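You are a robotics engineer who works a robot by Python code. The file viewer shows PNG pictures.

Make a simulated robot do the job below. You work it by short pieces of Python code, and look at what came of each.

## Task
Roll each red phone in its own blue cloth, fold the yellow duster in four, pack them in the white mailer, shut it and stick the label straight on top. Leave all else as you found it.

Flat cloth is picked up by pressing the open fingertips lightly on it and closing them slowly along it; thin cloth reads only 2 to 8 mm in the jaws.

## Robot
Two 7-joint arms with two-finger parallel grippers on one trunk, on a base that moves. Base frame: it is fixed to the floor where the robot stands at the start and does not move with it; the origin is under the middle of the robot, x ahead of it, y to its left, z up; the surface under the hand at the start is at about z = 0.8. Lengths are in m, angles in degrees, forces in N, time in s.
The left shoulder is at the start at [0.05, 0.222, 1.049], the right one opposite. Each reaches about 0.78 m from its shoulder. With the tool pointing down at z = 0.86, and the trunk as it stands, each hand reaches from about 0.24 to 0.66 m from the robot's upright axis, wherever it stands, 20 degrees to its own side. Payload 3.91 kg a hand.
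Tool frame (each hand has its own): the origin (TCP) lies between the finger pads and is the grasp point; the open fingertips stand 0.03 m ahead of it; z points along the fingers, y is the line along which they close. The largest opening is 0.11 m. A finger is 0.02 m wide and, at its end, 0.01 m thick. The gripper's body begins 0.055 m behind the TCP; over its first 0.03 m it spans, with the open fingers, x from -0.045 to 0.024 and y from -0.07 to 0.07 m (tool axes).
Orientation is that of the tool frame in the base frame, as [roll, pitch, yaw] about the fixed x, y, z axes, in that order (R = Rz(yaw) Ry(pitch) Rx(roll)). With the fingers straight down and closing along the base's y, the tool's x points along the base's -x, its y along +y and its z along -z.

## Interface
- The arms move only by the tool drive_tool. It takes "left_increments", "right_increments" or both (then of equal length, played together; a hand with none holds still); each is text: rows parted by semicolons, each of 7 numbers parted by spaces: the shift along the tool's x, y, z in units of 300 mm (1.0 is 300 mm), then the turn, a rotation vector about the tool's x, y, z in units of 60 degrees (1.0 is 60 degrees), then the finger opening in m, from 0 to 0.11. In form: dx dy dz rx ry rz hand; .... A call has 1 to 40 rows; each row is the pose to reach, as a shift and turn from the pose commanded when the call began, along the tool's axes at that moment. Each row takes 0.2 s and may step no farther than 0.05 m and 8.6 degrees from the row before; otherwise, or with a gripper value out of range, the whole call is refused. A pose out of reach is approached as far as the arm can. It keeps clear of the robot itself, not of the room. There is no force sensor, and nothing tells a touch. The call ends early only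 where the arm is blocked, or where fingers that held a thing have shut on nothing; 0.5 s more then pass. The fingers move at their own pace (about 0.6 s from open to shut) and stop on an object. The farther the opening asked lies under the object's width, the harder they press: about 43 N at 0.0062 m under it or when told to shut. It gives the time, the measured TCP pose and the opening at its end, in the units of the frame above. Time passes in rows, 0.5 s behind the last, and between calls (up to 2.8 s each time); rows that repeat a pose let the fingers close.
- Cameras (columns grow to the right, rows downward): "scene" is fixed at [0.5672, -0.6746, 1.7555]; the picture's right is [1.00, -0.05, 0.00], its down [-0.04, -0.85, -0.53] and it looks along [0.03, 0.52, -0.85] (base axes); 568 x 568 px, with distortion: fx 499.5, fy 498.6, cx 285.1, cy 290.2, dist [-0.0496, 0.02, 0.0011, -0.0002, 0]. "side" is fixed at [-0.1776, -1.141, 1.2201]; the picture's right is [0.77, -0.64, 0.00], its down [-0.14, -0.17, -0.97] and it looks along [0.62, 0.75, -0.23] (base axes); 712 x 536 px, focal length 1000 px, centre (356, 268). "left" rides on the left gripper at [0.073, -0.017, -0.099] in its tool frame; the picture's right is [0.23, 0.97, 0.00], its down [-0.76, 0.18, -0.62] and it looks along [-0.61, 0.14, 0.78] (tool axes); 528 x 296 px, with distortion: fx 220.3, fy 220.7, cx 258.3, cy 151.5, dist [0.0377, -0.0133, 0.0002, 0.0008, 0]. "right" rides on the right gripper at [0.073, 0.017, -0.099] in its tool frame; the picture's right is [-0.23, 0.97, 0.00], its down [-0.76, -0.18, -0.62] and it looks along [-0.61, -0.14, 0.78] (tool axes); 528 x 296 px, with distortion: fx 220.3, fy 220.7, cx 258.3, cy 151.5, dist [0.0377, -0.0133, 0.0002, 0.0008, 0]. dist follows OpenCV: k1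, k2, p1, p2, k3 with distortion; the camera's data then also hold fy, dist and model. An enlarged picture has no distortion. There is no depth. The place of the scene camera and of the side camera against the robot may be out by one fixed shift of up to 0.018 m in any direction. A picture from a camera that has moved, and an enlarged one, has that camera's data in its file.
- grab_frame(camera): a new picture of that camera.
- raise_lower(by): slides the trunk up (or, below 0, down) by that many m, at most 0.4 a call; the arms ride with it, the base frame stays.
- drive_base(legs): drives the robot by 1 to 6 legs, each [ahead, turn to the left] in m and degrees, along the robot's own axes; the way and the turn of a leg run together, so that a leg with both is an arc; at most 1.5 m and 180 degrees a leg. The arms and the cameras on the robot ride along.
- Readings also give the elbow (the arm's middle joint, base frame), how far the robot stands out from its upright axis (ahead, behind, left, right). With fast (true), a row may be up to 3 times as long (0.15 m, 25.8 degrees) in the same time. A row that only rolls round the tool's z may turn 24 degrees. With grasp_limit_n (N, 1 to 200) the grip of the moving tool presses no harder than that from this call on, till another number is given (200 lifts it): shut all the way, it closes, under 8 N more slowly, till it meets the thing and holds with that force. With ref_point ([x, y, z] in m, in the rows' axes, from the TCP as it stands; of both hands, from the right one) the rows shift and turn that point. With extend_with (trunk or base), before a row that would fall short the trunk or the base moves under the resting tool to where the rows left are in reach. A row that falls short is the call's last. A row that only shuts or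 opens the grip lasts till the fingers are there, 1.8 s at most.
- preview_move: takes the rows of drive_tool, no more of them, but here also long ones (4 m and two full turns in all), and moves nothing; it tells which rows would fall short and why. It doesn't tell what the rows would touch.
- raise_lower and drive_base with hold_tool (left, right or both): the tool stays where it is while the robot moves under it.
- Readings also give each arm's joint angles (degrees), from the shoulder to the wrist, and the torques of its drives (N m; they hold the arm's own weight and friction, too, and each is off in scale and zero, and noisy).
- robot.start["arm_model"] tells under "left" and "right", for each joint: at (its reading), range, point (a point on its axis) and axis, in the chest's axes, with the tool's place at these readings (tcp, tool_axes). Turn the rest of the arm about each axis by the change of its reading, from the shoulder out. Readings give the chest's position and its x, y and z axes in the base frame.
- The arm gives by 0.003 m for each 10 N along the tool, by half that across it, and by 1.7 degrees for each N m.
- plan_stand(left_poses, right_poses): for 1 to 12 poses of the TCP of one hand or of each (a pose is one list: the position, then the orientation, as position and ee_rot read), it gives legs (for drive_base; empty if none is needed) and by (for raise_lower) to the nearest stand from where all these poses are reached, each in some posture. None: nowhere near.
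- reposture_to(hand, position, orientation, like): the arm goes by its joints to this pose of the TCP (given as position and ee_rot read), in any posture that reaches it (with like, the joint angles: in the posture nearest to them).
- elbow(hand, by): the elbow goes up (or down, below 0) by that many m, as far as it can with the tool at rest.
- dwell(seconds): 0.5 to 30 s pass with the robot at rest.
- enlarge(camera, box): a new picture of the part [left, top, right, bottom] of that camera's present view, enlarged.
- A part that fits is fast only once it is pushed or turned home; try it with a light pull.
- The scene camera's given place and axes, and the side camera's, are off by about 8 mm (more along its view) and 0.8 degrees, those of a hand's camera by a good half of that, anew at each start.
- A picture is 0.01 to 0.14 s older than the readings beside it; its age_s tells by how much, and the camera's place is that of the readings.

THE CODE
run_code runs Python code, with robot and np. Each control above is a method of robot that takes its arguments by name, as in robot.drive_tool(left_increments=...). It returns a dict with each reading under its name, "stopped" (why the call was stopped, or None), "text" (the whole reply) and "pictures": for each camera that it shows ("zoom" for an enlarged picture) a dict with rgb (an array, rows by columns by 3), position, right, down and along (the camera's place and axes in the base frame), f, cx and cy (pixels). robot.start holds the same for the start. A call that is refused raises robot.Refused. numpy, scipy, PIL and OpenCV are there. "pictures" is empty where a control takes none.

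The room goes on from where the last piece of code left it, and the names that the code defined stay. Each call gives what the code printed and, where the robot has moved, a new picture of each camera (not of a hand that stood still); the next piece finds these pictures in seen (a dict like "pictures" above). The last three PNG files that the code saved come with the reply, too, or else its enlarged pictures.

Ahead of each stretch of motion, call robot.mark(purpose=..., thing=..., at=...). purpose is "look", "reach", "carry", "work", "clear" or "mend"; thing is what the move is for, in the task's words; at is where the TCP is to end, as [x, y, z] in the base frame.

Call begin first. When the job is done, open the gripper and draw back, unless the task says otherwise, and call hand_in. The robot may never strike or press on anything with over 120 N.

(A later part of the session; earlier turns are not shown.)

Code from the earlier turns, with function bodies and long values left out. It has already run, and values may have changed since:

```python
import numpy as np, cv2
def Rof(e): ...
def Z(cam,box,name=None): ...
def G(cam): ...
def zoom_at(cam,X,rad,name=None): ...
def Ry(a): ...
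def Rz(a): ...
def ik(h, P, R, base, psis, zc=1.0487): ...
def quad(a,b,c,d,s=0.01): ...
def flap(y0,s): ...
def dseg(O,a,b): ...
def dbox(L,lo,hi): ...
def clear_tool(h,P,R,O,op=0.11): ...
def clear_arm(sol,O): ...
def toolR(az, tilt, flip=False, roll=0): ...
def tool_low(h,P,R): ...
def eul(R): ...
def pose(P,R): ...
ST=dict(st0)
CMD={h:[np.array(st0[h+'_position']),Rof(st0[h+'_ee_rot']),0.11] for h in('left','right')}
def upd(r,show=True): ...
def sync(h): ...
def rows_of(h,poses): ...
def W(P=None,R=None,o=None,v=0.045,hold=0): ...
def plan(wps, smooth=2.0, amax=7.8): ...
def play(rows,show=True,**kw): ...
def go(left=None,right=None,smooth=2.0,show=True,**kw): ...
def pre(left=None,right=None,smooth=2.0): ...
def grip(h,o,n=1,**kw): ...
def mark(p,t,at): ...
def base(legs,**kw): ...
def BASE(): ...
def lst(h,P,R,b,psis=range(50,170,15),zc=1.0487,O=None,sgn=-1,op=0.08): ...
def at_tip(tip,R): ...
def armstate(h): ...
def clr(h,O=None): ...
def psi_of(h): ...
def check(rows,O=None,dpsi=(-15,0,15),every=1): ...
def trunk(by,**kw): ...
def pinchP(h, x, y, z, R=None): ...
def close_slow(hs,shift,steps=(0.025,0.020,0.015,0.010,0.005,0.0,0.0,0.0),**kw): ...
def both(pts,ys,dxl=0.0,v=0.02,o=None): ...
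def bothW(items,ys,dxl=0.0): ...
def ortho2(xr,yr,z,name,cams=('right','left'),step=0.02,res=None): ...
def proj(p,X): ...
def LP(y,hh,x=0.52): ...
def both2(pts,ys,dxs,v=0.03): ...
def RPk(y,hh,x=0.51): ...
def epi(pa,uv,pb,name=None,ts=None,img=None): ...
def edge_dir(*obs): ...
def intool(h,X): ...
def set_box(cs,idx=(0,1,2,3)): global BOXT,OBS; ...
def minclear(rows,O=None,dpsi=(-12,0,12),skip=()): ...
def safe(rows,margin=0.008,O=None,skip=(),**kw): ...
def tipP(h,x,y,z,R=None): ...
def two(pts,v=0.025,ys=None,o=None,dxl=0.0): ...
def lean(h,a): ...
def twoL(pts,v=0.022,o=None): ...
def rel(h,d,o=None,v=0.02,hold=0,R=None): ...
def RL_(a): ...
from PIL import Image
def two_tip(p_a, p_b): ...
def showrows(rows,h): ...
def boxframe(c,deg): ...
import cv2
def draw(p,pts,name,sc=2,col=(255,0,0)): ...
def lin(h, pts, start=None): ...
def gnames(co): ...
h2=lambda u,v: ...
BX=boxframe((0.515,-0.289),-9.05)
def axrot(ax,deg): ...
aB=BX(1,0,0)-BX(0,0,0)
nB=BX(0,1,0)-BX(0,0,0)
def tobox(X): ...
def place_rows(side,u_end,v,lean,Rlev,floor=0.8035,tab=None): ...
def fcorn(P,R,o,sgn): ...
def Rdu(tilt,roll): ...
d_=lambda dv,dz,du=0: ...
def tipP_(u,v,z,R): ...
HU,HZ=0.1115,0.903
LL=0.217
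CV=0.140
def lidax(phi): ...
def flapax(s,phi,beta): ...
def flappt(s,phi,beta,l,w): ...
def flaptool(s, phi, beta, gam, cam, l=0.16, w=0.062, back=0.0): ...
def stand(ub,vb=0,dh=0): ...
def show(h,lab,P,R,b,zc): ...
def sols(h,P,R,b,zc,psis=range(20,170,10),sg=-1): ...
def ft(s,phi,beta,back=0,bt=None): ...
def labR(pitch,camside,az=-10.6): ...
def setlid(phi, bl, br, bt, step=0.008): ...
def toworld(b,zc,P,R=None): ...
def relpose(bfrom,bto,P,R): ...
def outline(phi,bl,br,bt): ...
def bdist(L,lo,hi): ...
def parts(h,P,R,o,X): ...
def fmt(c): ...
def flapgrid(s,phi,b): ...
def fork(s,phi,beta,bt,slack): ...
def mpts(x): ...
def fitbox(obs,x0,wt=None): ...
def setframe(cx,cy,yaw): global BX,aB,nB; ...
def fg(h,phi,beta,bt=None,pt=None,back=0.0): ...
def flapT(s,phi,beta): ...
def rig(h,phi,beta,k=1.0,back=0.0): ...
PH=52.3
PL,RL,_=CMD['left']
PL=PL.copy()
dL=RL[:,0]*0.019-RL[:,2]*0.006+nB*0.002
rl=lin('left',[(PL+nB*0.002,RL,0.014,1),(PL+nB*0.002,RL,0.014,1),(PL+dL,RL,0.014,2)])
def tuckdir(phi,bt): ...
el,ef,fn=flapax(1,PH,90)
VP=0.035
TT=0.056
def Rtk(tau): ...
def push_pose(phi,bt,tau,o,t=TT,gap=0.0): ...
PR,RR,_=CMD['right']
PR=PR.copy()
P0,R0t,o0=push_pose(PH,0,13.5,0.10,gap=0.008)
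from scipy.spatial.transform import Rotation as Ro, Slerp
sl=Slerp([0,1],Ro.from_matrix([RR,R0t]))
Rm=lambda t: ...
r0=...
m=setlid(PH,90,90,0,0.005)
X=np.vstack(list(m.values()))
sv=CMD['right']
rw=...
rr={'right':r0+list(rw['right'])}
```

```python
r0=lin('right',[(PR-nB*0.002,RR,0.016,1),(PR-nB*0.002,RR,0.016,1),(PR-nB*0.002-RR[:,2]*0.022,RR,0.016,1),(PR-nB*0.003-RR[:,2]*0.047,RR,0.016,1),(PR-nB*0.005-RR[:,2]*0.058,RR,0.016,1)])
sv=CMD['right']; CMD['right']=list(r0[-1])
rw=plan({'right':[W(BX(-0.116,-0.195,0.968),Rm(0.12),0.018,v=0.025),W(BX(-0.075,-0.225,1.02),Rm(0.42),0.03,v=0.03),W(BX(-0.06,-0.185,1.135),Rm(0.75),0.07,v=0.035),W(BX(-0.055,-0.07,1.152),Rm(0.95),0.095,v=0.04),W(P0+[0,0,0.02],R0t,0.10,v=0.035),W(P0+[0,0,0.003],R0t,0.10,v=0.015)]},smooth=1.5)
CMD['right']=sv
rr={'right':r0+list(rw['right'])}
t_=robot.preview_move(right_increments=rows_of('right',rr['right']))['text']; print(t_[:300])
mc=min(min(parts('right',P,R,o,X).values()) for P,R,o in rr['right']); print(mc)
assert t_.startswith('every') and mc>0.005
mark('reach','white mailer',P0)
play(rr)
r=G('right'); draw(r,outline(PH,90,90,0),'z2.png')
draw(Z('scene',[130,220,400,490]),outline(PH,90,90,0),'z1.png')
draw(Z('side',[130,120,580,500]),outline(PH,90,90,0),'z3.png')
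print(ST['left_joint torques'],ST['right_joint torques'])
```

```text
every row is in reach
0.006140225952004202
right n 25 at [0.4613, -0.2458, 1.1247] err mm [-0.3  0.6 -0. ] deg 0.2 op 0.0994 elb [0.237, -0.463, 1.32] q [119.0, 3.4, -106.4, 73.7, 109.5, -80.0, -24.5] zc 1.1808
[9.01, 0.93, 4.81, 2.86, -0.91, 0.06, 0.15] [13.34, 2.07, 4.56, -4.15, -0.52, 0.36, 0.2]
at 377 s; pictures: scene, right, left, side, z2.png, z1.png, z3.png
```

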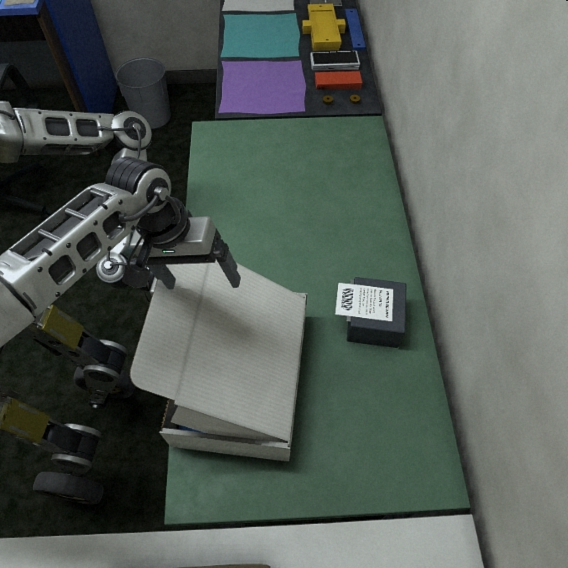

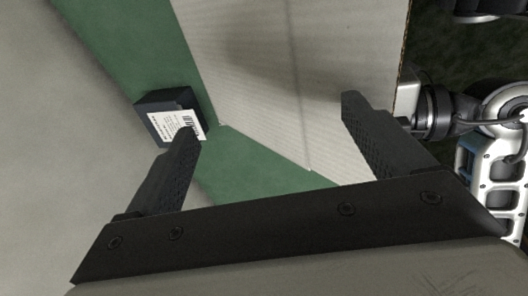

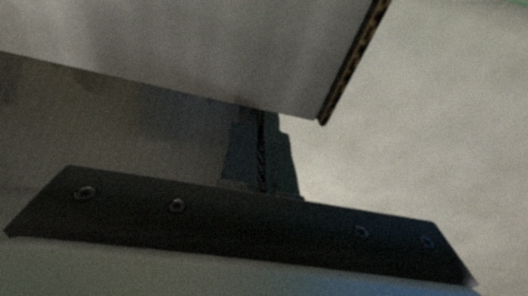

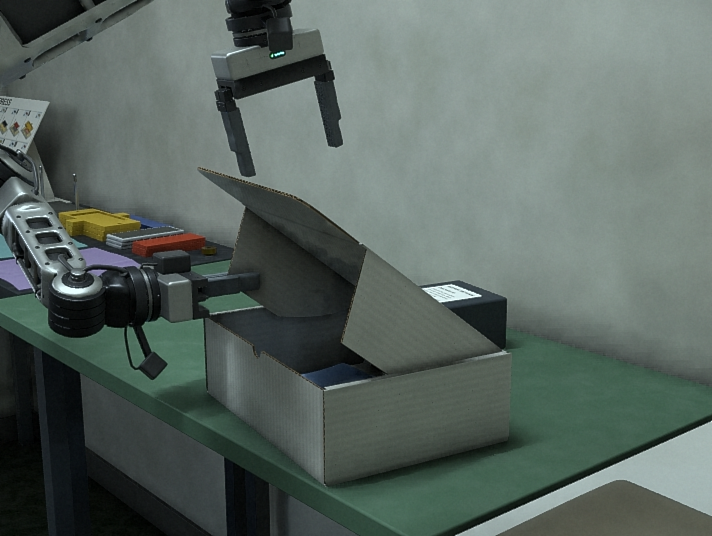

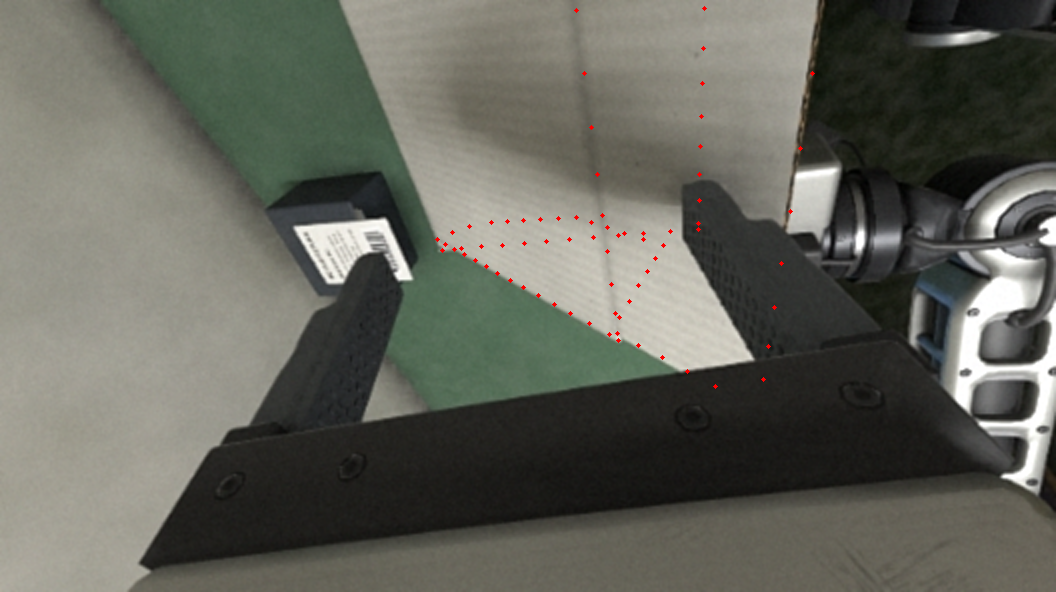

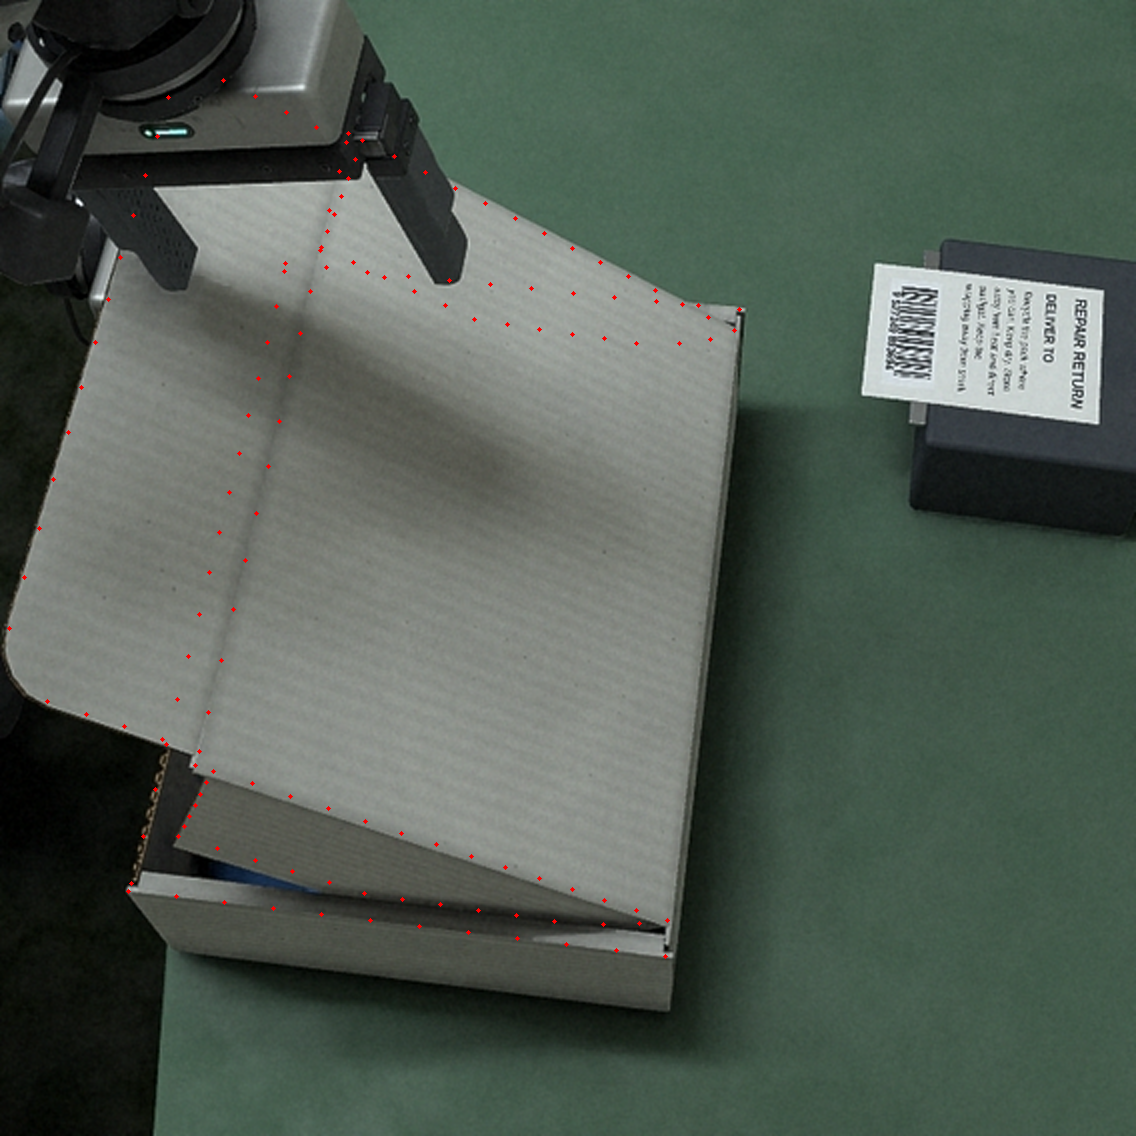

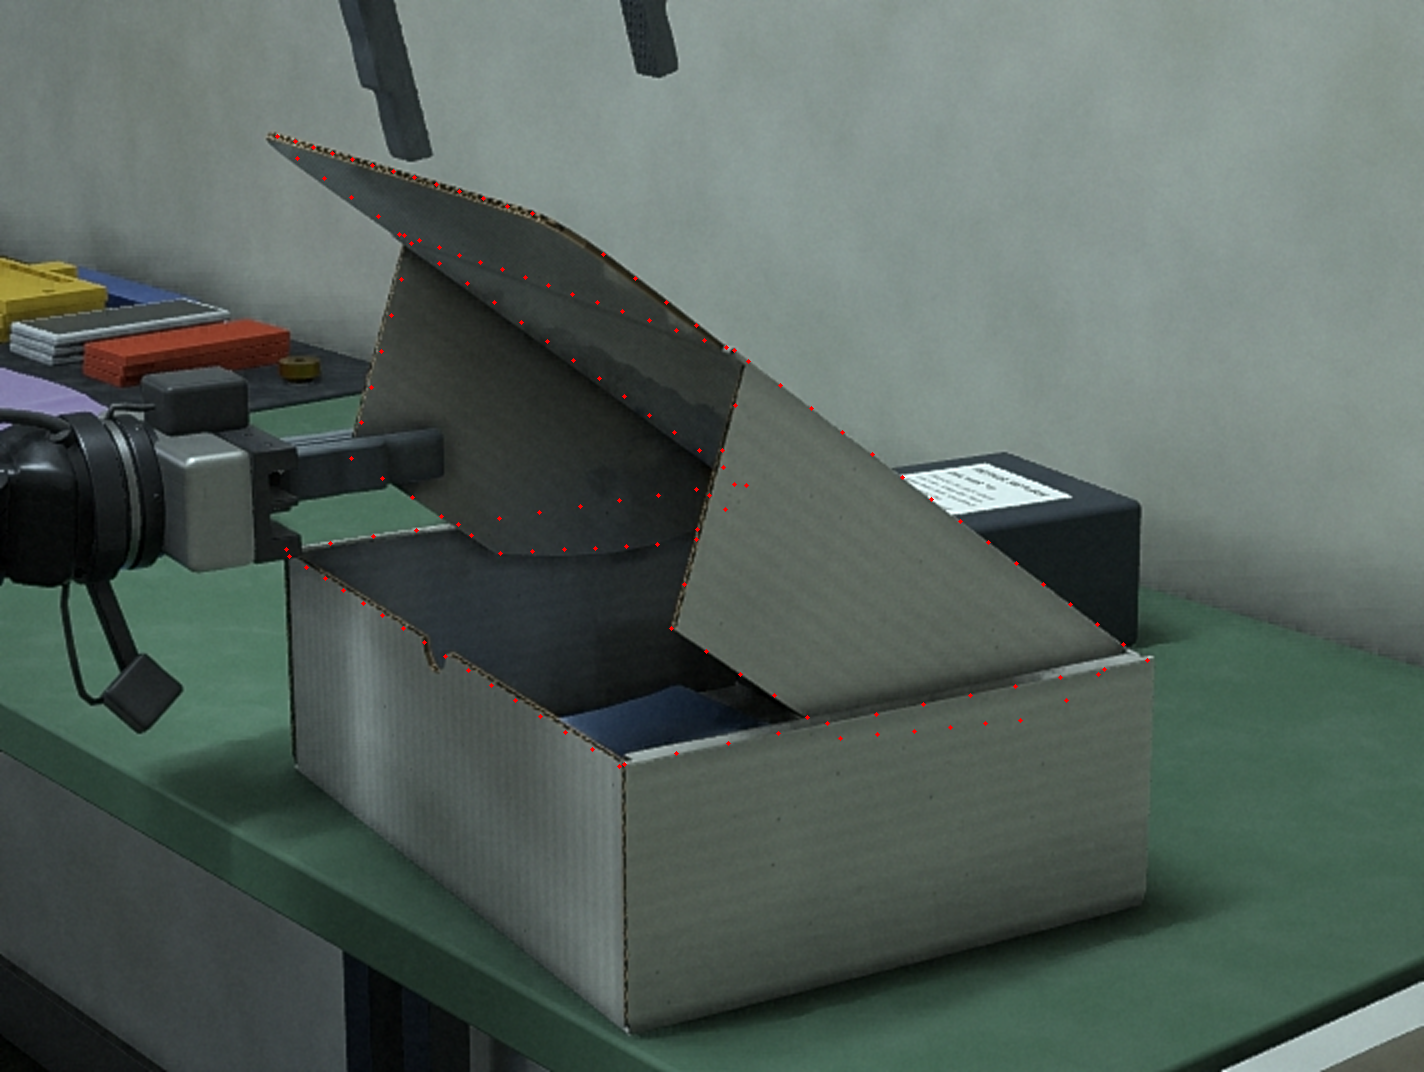

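```python
rr={'right':[push_pose(PH,0,13.5,0.10,gap=0.003)]+[push_pose(PH,bt,13.5,0.10) for bt in (3,10,19,28,37,45,50)]}
print(robot.preview_move(right_increments=rows_of('right',rr['right']))['text'][:300])
mark('work','white mailer',rr['right'][-1][0])
play(rr)
draw(Z('scene',[130,220,400,490]),outline(PH,90,90,50),'z1.png')
draw(Z('side',[130,120,580,500]),outline(PH,90,90,50),'z3.png')
print(ST['left_joint torques'],ST['right_joint torques'],ST['left_position'],ST['left_opening'],CMD['left'][0])
```

```text
every row is in reach
right n 8 at [0.443, -0.243, 1.0695] err mm [-0.4  0.4  2.4] deg 0.4 op 0.0992 elb [0.242, -0.472, 1.305] q [116.1, 4.8, -109.7, 82.5, 106.0, -73.6, -17.7] zc 1.1799
[12.26, 1.34, 6.54, 3.81, -1.78, -0.25, 0.09] [10.82, -0.02, 3.4, -3.51, -0.53, 0.43, 0.2] [0.4549, -0.1372, 0.9372] 0.002 [ 0.4554 -0.1378  0.9381]
at 379 s; pictures: scene, right, left, side, z1.png, z3.png
```

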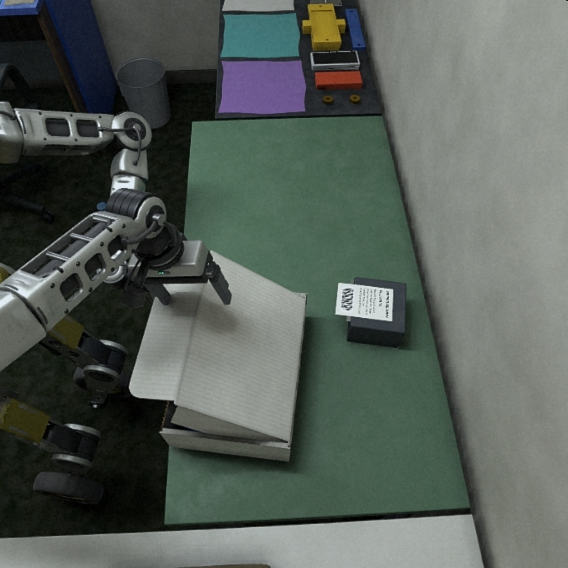

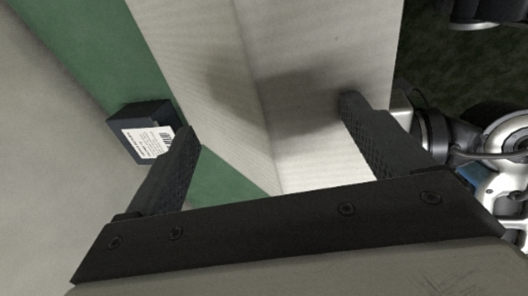

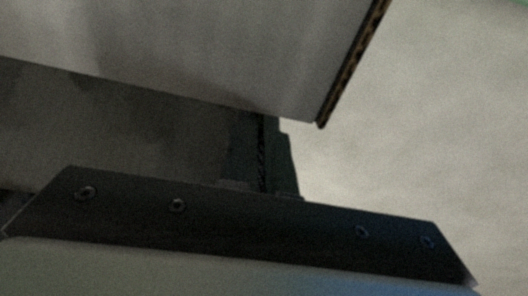

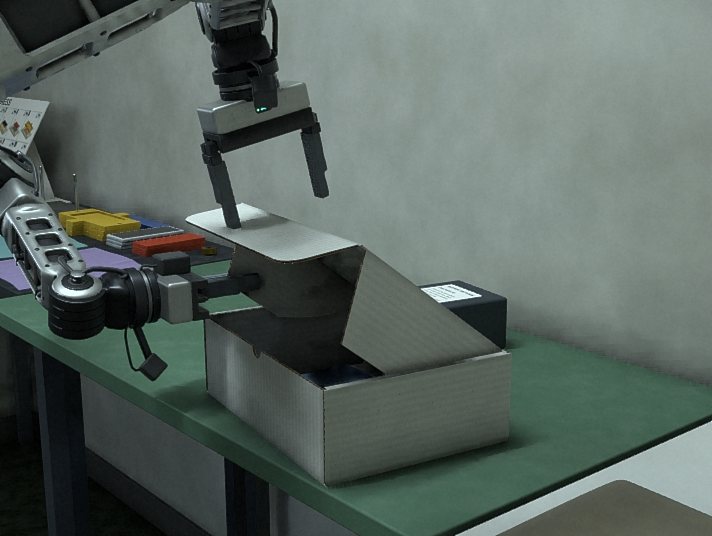

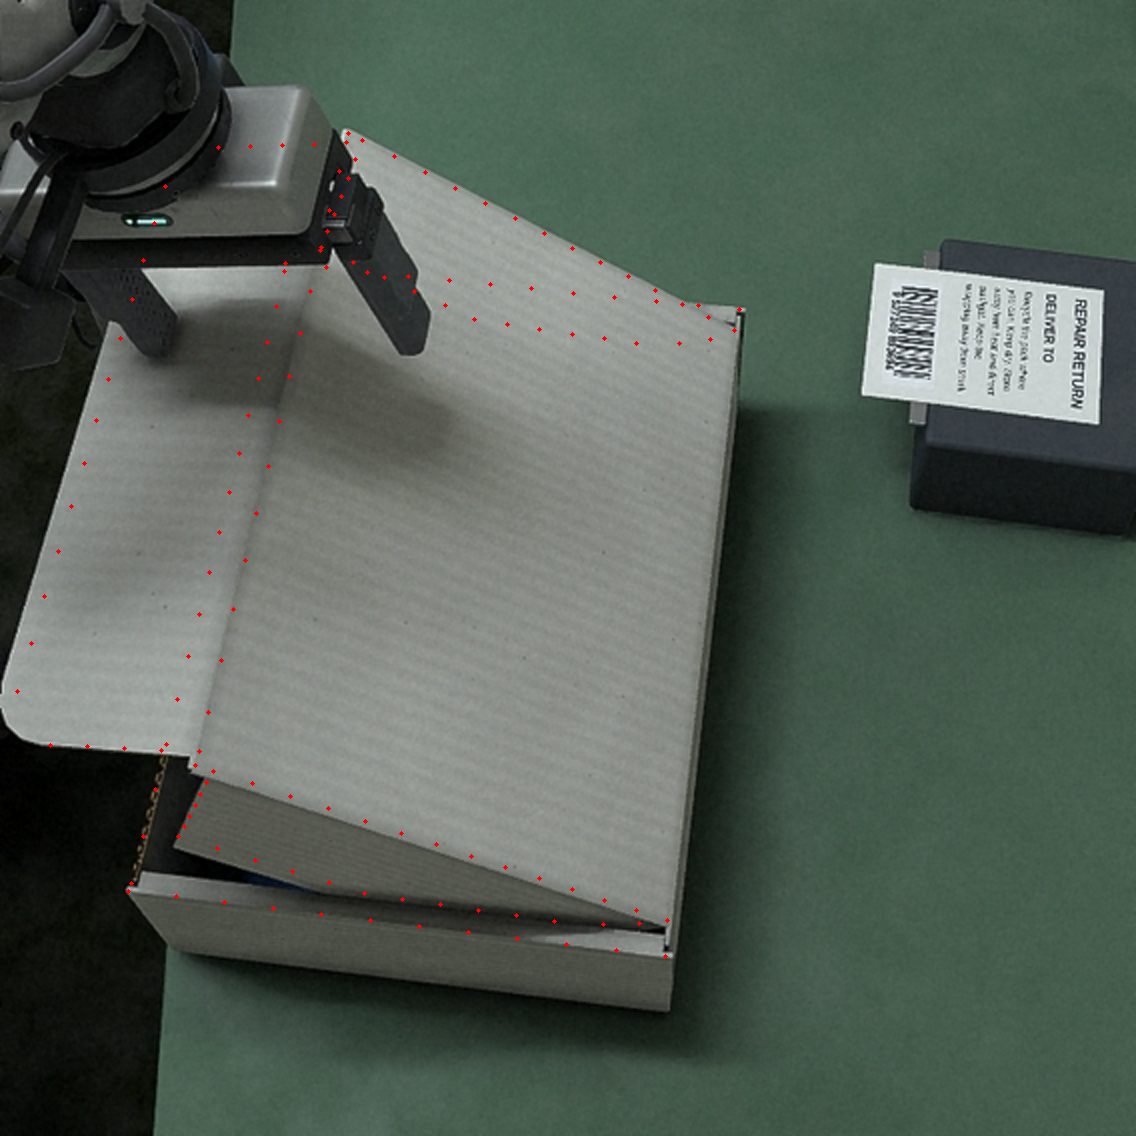

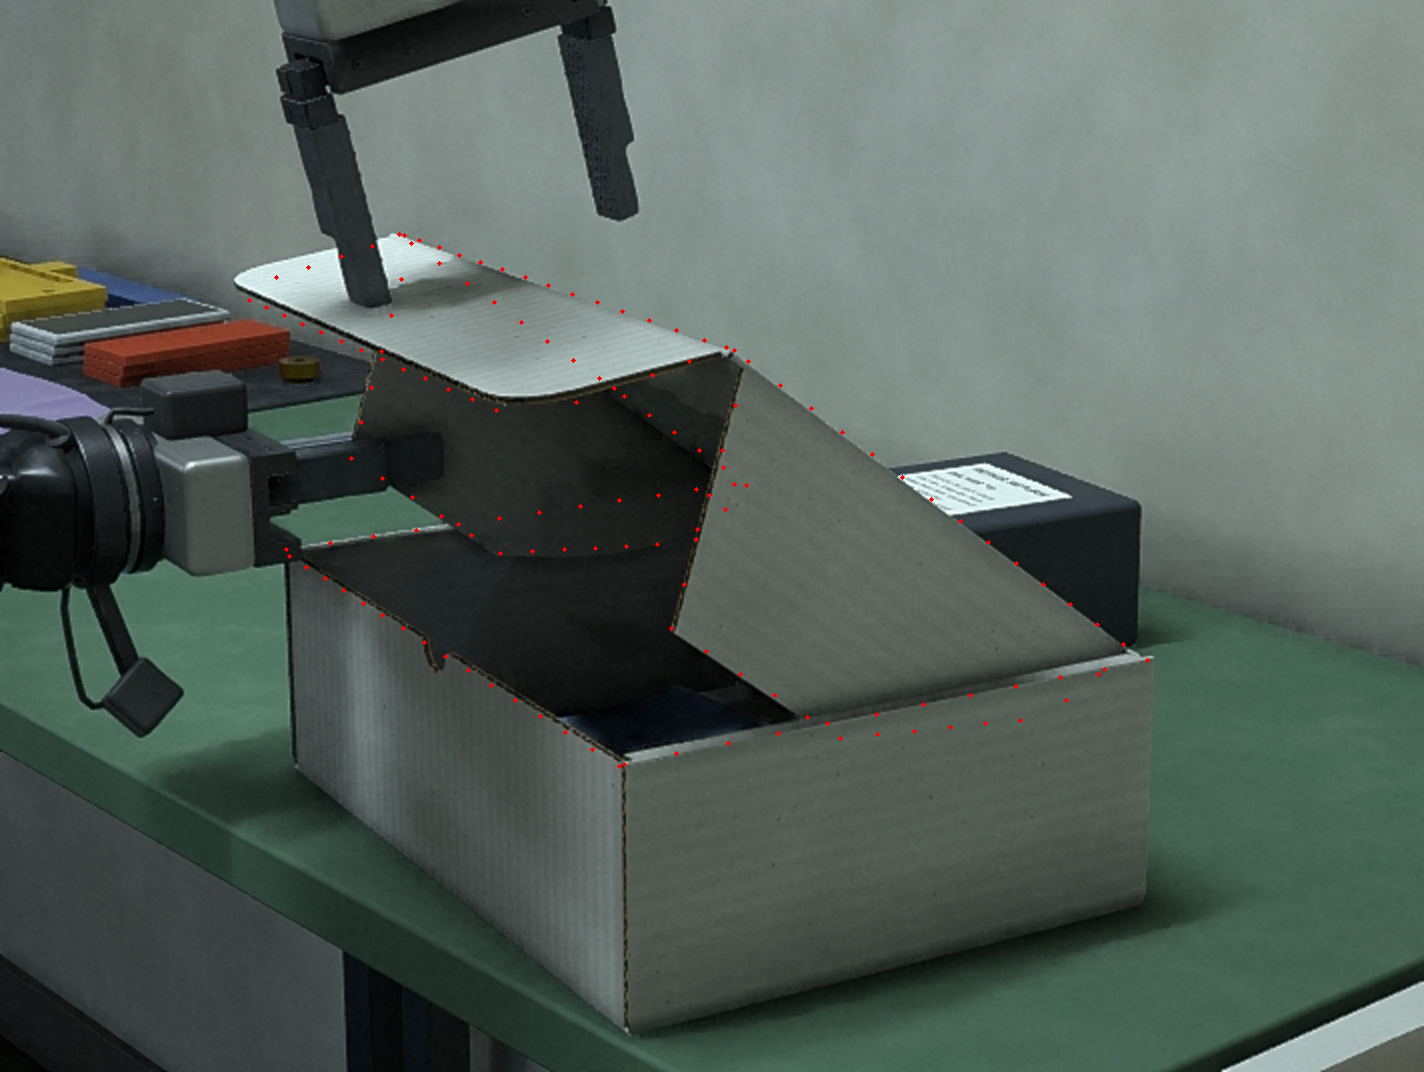

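```python
rr={'right':[push_pose(PH,bt,13.5,0.10) for bt in (56,65,74,83,91,98,102)]}
print(robot.preview_move(right_increments=rows_of('right',rr['right']))['text'][:300])
play(rr)
zs=Z('scene',[130,220,400,490]); draw(zs,outline(PH,90,90,100),'z1.png')
zd=Z('side',[150,150,550,500]); draw(zd,outline(PH,90,90,100),'z3.png')
print(ST['left_joint torques'],ST['right_joint torques'],ST['left_position'],ST['left_opening'],CMD['left'][0])
```

```text
every row is in reach
right n 7 at [0.4677, -0.2467, 1.0303] err mm [-2.   1.   1.3] deg 0.7 op 0.0996 elb [0.255, -0.464, 1.277] q [110.3, 2.9, -111.7, 76.6, 102.9, -71.1, -20.8] zc 1.1799
[10.74, 0.79, 5.88, 3.75, -1.42, -0.13, 0.16] [12.68, 0.86, 3.36, -4.47, -1.24, 0.71, 0.21] [0.4553, -0.1372, 0.938] 0.002 [ 0.4554 -0.1378  0.9381]
at 381 s; pictures: scene, right, left, side, z1.png, z3.png
```

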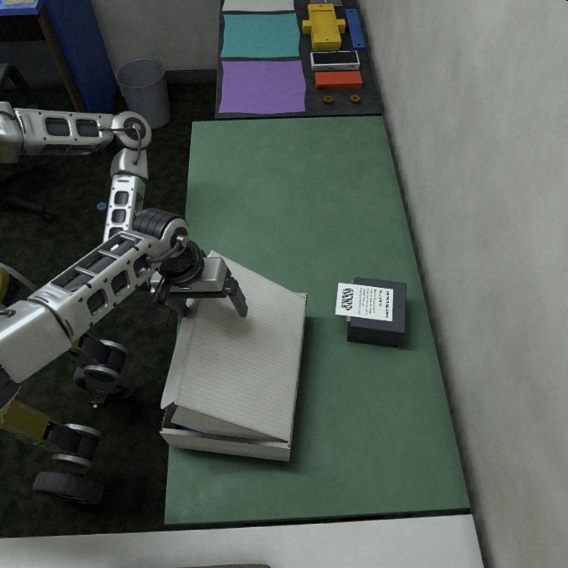

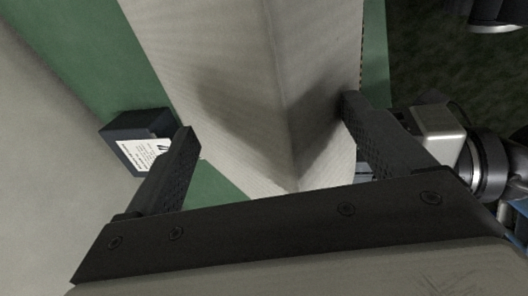

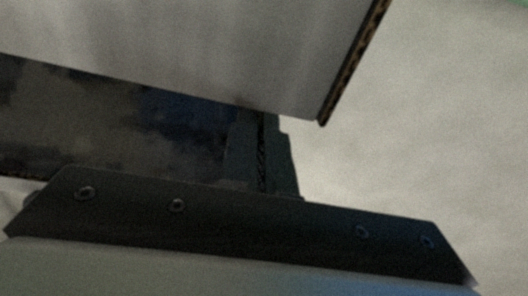

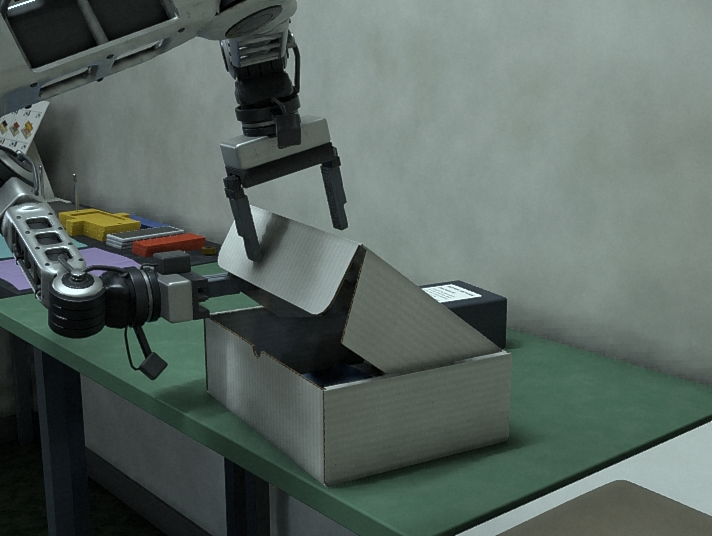

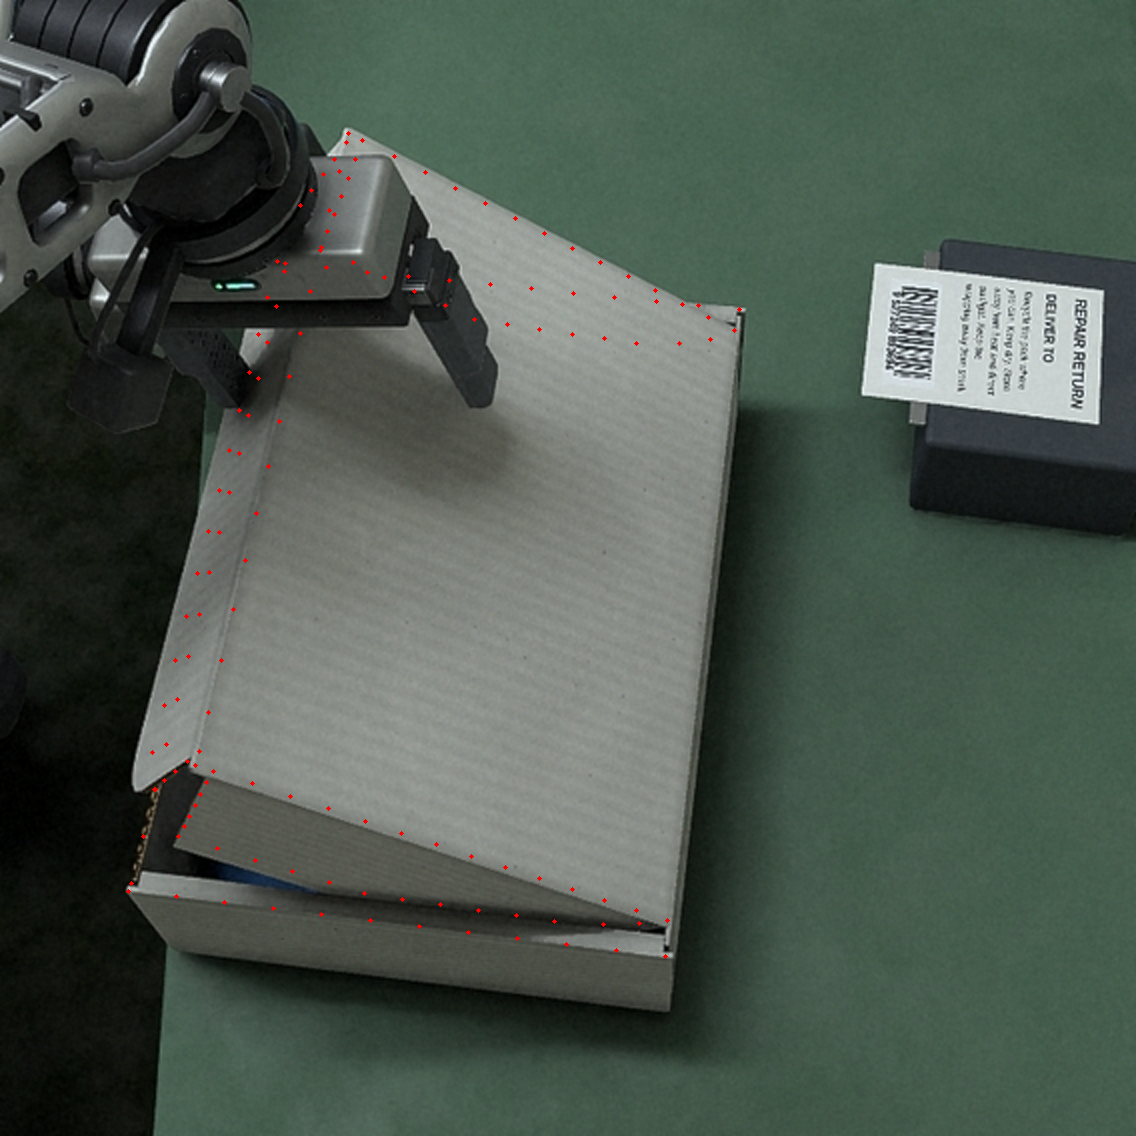

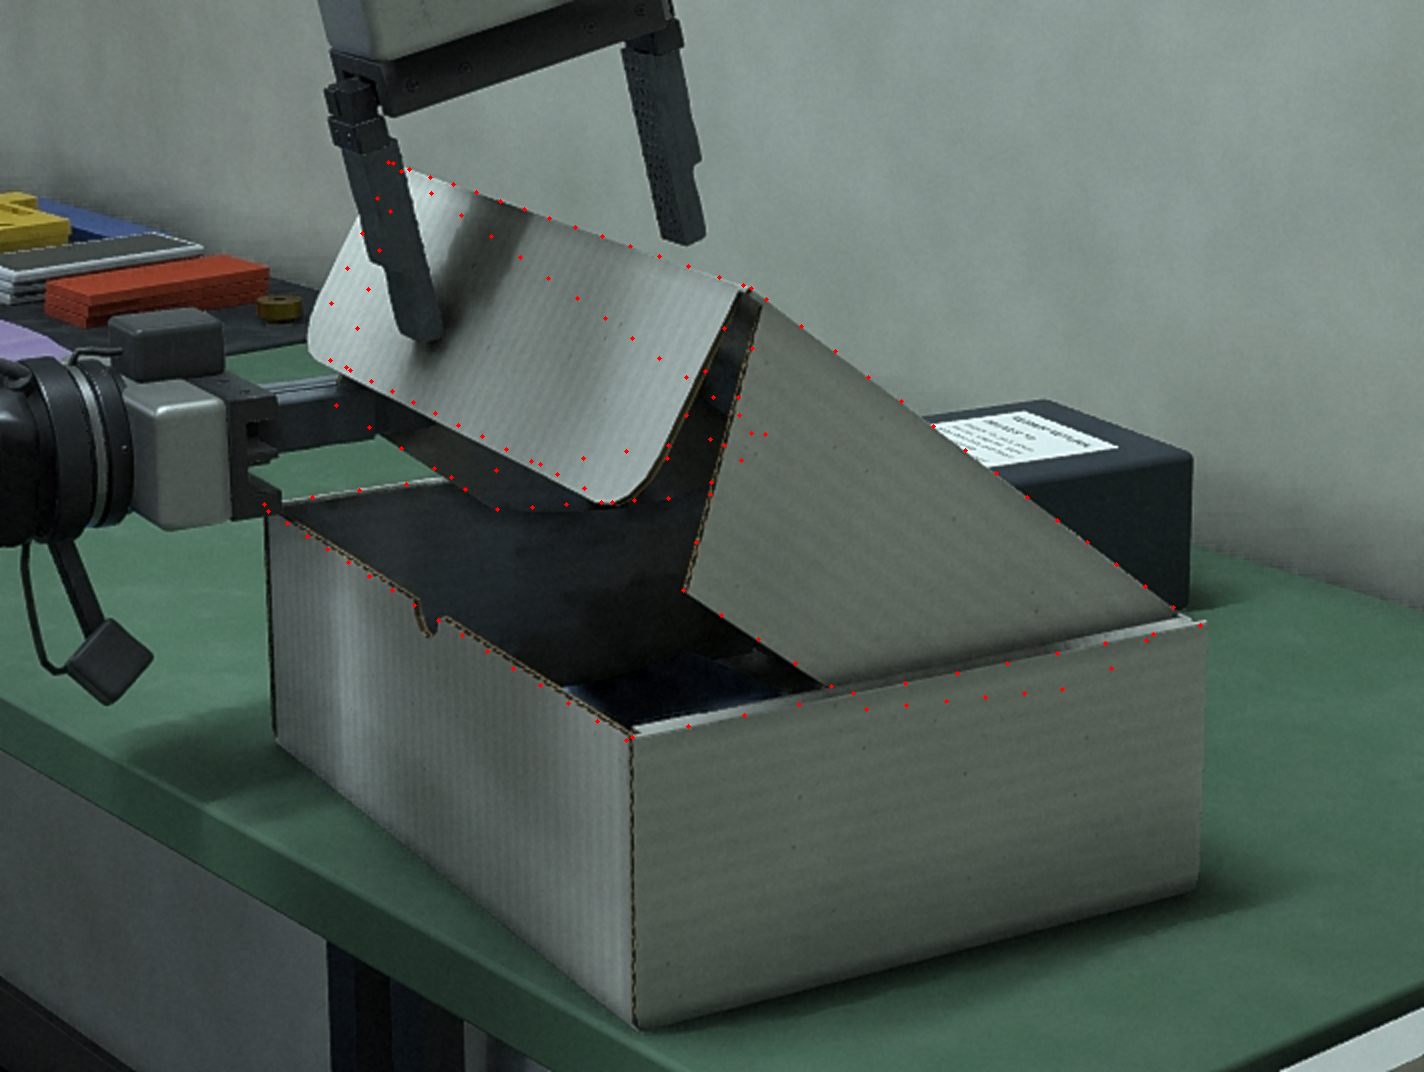

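```python
def wedge(phi,bt,tau,t=TT):
    R=Rtk(tau); yn=R[:,1] if R[:,1]@aB<0 else -R[:,1]
    td,tn=tuckdir(phi,bt); el,en=lidax(phi); C=BX(HU,VP,HZ)+LL*el
    E=C+t*td+0.0018*tn
    o=((E-C)@(-en)-0.0018)/(yn@(-en))      # far inner edge E-o*yn on the lid's outer face
    F=E-o*yn
    return E-yn*o/2-0.03*R[:,2],R,o,(C-F)@el
Pm=np.array(ST['right_position']); Rm_=Rof(ST['right_ee_rot']); yn=Rm_[:,1]*(-1 if Rm_[:,1]@aB>0 else 1)
E=Pm+0.03*Rm_[:,2]+yn*ST['right_opening']/2; C=BX(HU,VP,HZ)+LL*lidax(52.6)[0]
td,tn=tuckdir(52.6,96); print('t',(E-C)@td,'n',(E-C)@tn)
for bt in (96,100,103,105): 
    P,R,o,d_=wedge(52.6,bt,13.5,0.055); print(bt,tobox(P).round(4),round(o,4),round(d_,4))
print(tobox(CMD['right'][0]))
```

```text
t 0.0519235957100874 n -0.0008996503829818581
96 [-0.0626  0.035   1.0265] 0.073 0.05
100 [-0.0595  0.035   1.0244] 0.0725 0.0535
103 [-0.0573  0.035   1.023 ] 0.0719 0.056
105 [-0.0558  0.035   1.0221] 0.0714 0.0575
[-0.0431  0.035   1.029 ]
at 381 s; pictures: none, as the robot has not moved
```

```python
ps={c:G(c) for c in ['scene','side','left','right']}
ol=outline(52.3,90,90,96)
a=zoom_at('scene',BX(0,0,0.95),0.28); draw(a,ol,'a.png',sc=1)
b=zoom_at('side',BX(0,0,0.97),0.2); draw(b,ol,'b.png',sc=1)
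im=np.vstack([cv2.resize(ps[c]['rgb'],None,fx=2,fy=2,interpolation=cv2.INTER_CUBIC) for c in ['left','right']]); Image.fromarray(im).save('c.png')
print(ST)
```

```text
: [-89.4, 89.2, -98.1], 'left_opening': 0.002, 'left_joint angles': [56.6, 40.3, -105.1, 115.6, -41.8, -87.8, 109.7], 'left_joint torques': [10.74, 0.79, 5.88, 3.75, -1.42, -0.13, 0.16], 'left_elbow': [0.282, 0.159, 1.044], 'right_position': [0.4677, -0.2467, 1.0303], 'right_ee_rot': [-167.2, 0.0, -99.4], 'right_opening': 0.0996, 'right_joint angles': [110.3, 2.9, -111.7, 76.6, 102.9, -71.1, -20.8], 'right_joint torques': [12.68, 0.86, 3.36, -4.47, -1.24, 0.71, 0.21], 'right_elbow': [0.255, -0.464, 1.277], 'trunk travel left (down, up)': [-0.422, 0.06], 'robot x, y, heading': [-0.0315, -0.1897, -10.2], 'stands out': [0.57, 0.29, 0.46, 0.29], 'chest position': [-0.0327, -0.1895, 1.1799], 'chest axes': [[0.9838, -0.1791, 0.0003], [0.1791, 0.9838, -0.0001], [-0.0003, 0.0002, 1.0]], 'pictures': {'scene': {'position': array([ 0.5672, -0.6746,  1.7555]), 'right': array([ 0.9988, -0.0491,  0.    ]), 'down': array([-0.0417, -0.8498, -0.5255]), 'along': array([ 0.0258,  0.5248, -0.8508]), 'f': 499.5, 'cx': 285.1, 'cy': 290.2, 'fy': 498.6, 'dist': array([-0.0496,  0.02  ,  0.0011, -0.0002,  0.    ]), 'model': 'radial', 'age_s': 0.065, 'rgb': array([[[ 73, 127, 167],
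        [ 47,  93, 145],
        [ 94, 130, 194],
        ...,
        [153, 156, 153],
        [ 45,  46,  44],
        [ 32,  34,  32]],

       [[ 48,  94, 135],
        [ 63, 102, 156],
        [ 99, 133, 196],
        ...,
        [154, 159, 153],
        [154, 156, 152],
        [158, 160, 155]],

       [[ 40,  79, 127],
        [ 86, 122, 178],
        [102, 130, 193],
        ...,
        [150, 154, 148],
        [149, 152, 147],
        [153, 154, 149]],

       ...,

       [[196, 205, 201],
        [192, 202, 197],
        [197, 204, 201],
        ...,
        [127, 131, 122],
        [127, 130, 122],
        [126, 130, 121]],

       [[195, 203, 200],
        [192, 200, 196],
        [196, 204, 199],
        ...,
        [127, 129, 121],
        [124, 127, 119],
        [125, 130, 121]],

       [[198, 205, 201],
        [197, 206, 203],
        [196, 207, 201],
        ...,
        [123, 125, 119],
        [124, 126, 120],
        [123, 126, 118]]], shape=(568, 568, 3), dtype=uint8)}, 'right': {'position': array([ 0.281 , -0.5371,  1.1299]), 'right': array([ 0.2267,  0.974 , -0.0001]), 'down': array([ 0.7607, -0.1769,  0.6245]), 'along': array([ 0.6082, -0.1417, -0.781 ]), 'f': 220.3, 'cx': 258.3, 'cy': 151.5, 'fy': 220.7, 'dist': array([ 0.0377, -0.0133,  0.0002,  0.0008,  0.    ]), 'model': 'radial', 'age_s': 0.027, 'rgb': array([[[190, 187, 178],
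        [196, 192, 182],
        [197, 193, 183],
        ...,
        [ 93, 115,  92],
        [ 93, 117,  95],
        [ 92, 114,  95]],

       [[197, 197, 185],
        [198, 197, 187],
        [196, 194, 185],
        ...,
        [ 91, 115,  94],
        [ 93, 117,  95],
        [ 92, 118,  96]],

       [[199, 197, 186],
        [199, 197, 185],
        [199, 196, 187],
        ...,
        [ 93, 118,  96],
        [ 93, 119,  97],
        [ 94, 121,  98]],

       ...,

       [[144, 142, 128],
        [144, 142, 128],
        [143, 139, 126],
        ...,
        [ 99,  98,  93],
        [ 99,  98,  92],
        [ 99,  96,  90]],

       [[147, 144, 132],
        [145, 142, 128],
        [144, 140, 127],
        ...,
        [100,  99,  93],
        [101, 101,  93],
        [ 98,  97,  91]],

       [[146, 144, 130],
        [147, 146, 130],
        [145, 143, 129],
        ...,
        [ 99,  99,  92],
        [100, 101,  94],
        [ 98,  97,  92]]], shape=(296, 528, 3), dtype=uint8)}, 'left': {'position': array([0.3899, 0.1559, 1.1259]), 'right': array([-0.2274,  0.9738, -0.0001]), 'down': array([0.7624, 0.1781, 0.622 ]), 'along': array([ 0.6057,  0.1413, -0.783 ]), 'f': 220.3, 'cx': 258.3, 'cy': 151.5, 'fy': 220.7, 'dist': array([ 0.0377, -0.0133,  0.0002,  0.0008,  0.    ]), 'model': 'radial', 'age_s': 0.042, 'rgb': array([[[116, 123, 127],
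        [113, 120, 125],
        [115, 121, 125],
        ...,
        [ 23,  25,  17],
        [ 21,  23,  17],
        [ 23,  26,  20]],

       [[118, 124, 127],
        [115, 120, 124],
        [115, 122, 123],
        ...,
        [ 24,  27,  18],
        [ 23,  28,  19],
        [ 22,  25,  18]],

       [[122, 127, 132],
        [115, 120, 124],
        [115, 118, 121],
        ...,
        [ 25,  26,  18],
        [ 22,  28,  20],
        [ 24,  30,  23]],

       ...,

       [[111, 110, 102],
        [115, 114, 108],
        [114, 115, 109],
        ...,
        [144, 141, 128],
        [139, 137, 126],
        [144, 140, 131]],

       [[115, 116, 106],
        [118, 117, 108],
        [113, 114, 105],
        ...,
        [145, 141, 130],
        [140, 139, 128],
        [142, 141, 131]],

       [[113, 116, 106],
        [112, 113, 104],
        [107, 111,  98],
        ...,
        [140, 139, 128],
        [142, 139, 129],
        [143, 140, 131]]], shape=(296, 528, 3), dtype=uint8)}, 'side': {'position': array([-0.1776, -1.141 ,  1.2201]), 'right': array([ 0.7725, -0.635 ,  0.    ]), 'down': array([-0.1432, -0.1742, -0.9742]), 'along': array([ 0.6186,  0.7526, -0.2255]), 'f': 1000.2, 'cx': 356.0, 'cy': 268.0, 'age_s': 0.126, 'rgb': array([[[ 53,  57,  52],
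        [ 71,  76,  73],
        [ 68,  75,  72],
        ...,
        [138, 151, 145],
        [140, 153, 146],
        [137, 150, 145]],

       [[ 53,  58,  56],
        [ 68,  74,  70],
        [ 66,  74,  69],
        ...,
        [137, 150, 145],
        [137, 152, 144],
        [134, 148, 141]],

       [[ 55,  60,  58],
        [ 67,  73,  70],
        [ 66,  74,  68],
        ...,
        [136, 149, 143],
        [135, 150, 142],
        [138, 152, 144]],

       ...,

       [[ 14,  18,  15],
        [ 14,  17,  15],
        [ 13,  17,  13],
        ...,
        [ 81,  83,  71],
        [ 82,  85,  73],
        [ 82,  85,  76]],

       [[ 15,  21,  16],
        [ 13,  18,  14],
        [ 13,  18,  14],
        ...,
        [ 79,  83,  72],
        [ 81,  85,  73],
        [ 82,  85,  74]],

       [[ 11,  17,  12],
        [ 10,  17,  11],
        [  9,  15,   9],
        ...,
        [ 78,  83,  70],
        [ 79,  84,  72],
        [ 81,  84,  72]]], shape=(536, 712, 3), dtype=uint8)}}, 'arm_model': {'left': {'at': [119.08, 36.48, -100.01, 88.21, -66.9, 98.35, -128.6], 'range': [[-66.0, 170.0], [-23.0, 147.0], [-147.0, 147.0], [2.0, 144.0], [-164.0, 164.0], [-115.0, 115.0], [-172.0, 172.0]], 'point': [[0.05, 0.1578, 0.0], [0.05, 0.2222, 0.0], [0.1127, 0.2753, 0.0349], [0.2711, 0.3833, 0.119], [0.3417, 0.3245, 0.14], [0.4627, 0.1731, 0.1684], [0.4626, 0.1731, 0.1134]], 'axis': [[0.0, -1.0, 0.0], [-0.486, 0.0, 0.8739], [-0.7027, -0.5945, -0.3908], [0.3883, 0.1398, -0.9109], [-0.6178, 0.7729, -0.1448], [0.7813, 0.6242, -0.0019], [0.0018, 0.0009, 1.0]], 'slides': [False, False, False, False, False, False, False], 'tcp': [0.4623, 0.173, -0.0216], 'tool_axes': [[-1.0, -0.0005, 0.0018], [-0.0005, 1.0, -0.0009], [-0.0018, -0.0009, -1.0]]}, 'right': {'at': [120.35, 5.51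, 91.02, 77.51, 59.71, 92.6, 96.5], 'range': [[-66.0, 170.0], [-23.0, 147.0], [-147.0, 147.0], [2.0, 144.0], [-164.0, 164.0], [-115.0, 115.0], [-172.0, 172.0]], 'point': [[0.05, -0.1578, 0.0], [0.05, -0.2222, 0.0], [0.1267, -0.2308, 0.0449], [0.3042, -0.2707, 0.1484], [0.3317, -0.3597, 0.1628], [0.354, -0.5541, 0.1719], [0.3541, -0.5541, 0.1169]], 'axis': [[0.0, -1.0, 0.0], [0.5052, 0.0, -0.863], [0.859, -0.0959, 0.5029], [0.5066, 0.0177, -0.862], [0.1137, -0.9924, 0.0465], [0.9935, 0.1139, 0.0012], [0.0013, -0.0009, -1.0]], 'slides': [False, False, False, False, False, False, False], 'tcp': [0.3542, -0.5543, -0.0181], 'tool_axes': [[-1.0, -0.0007, -0.0013], [-0.0007, 1.0, -0.0009], [0.0013, -0.0009, -1.0]]}}, "right joints allow a turn about the tool's z of": [200.0, -150.0], "left joints allow a turn about the tool's z of": [310.0, -110.0], 'stopped in row 6 (right hand)': 'the held thing left the tool; the commanded pose is now the measured one'}
at 381 s; pictures: a.png, b.png, c.png
```

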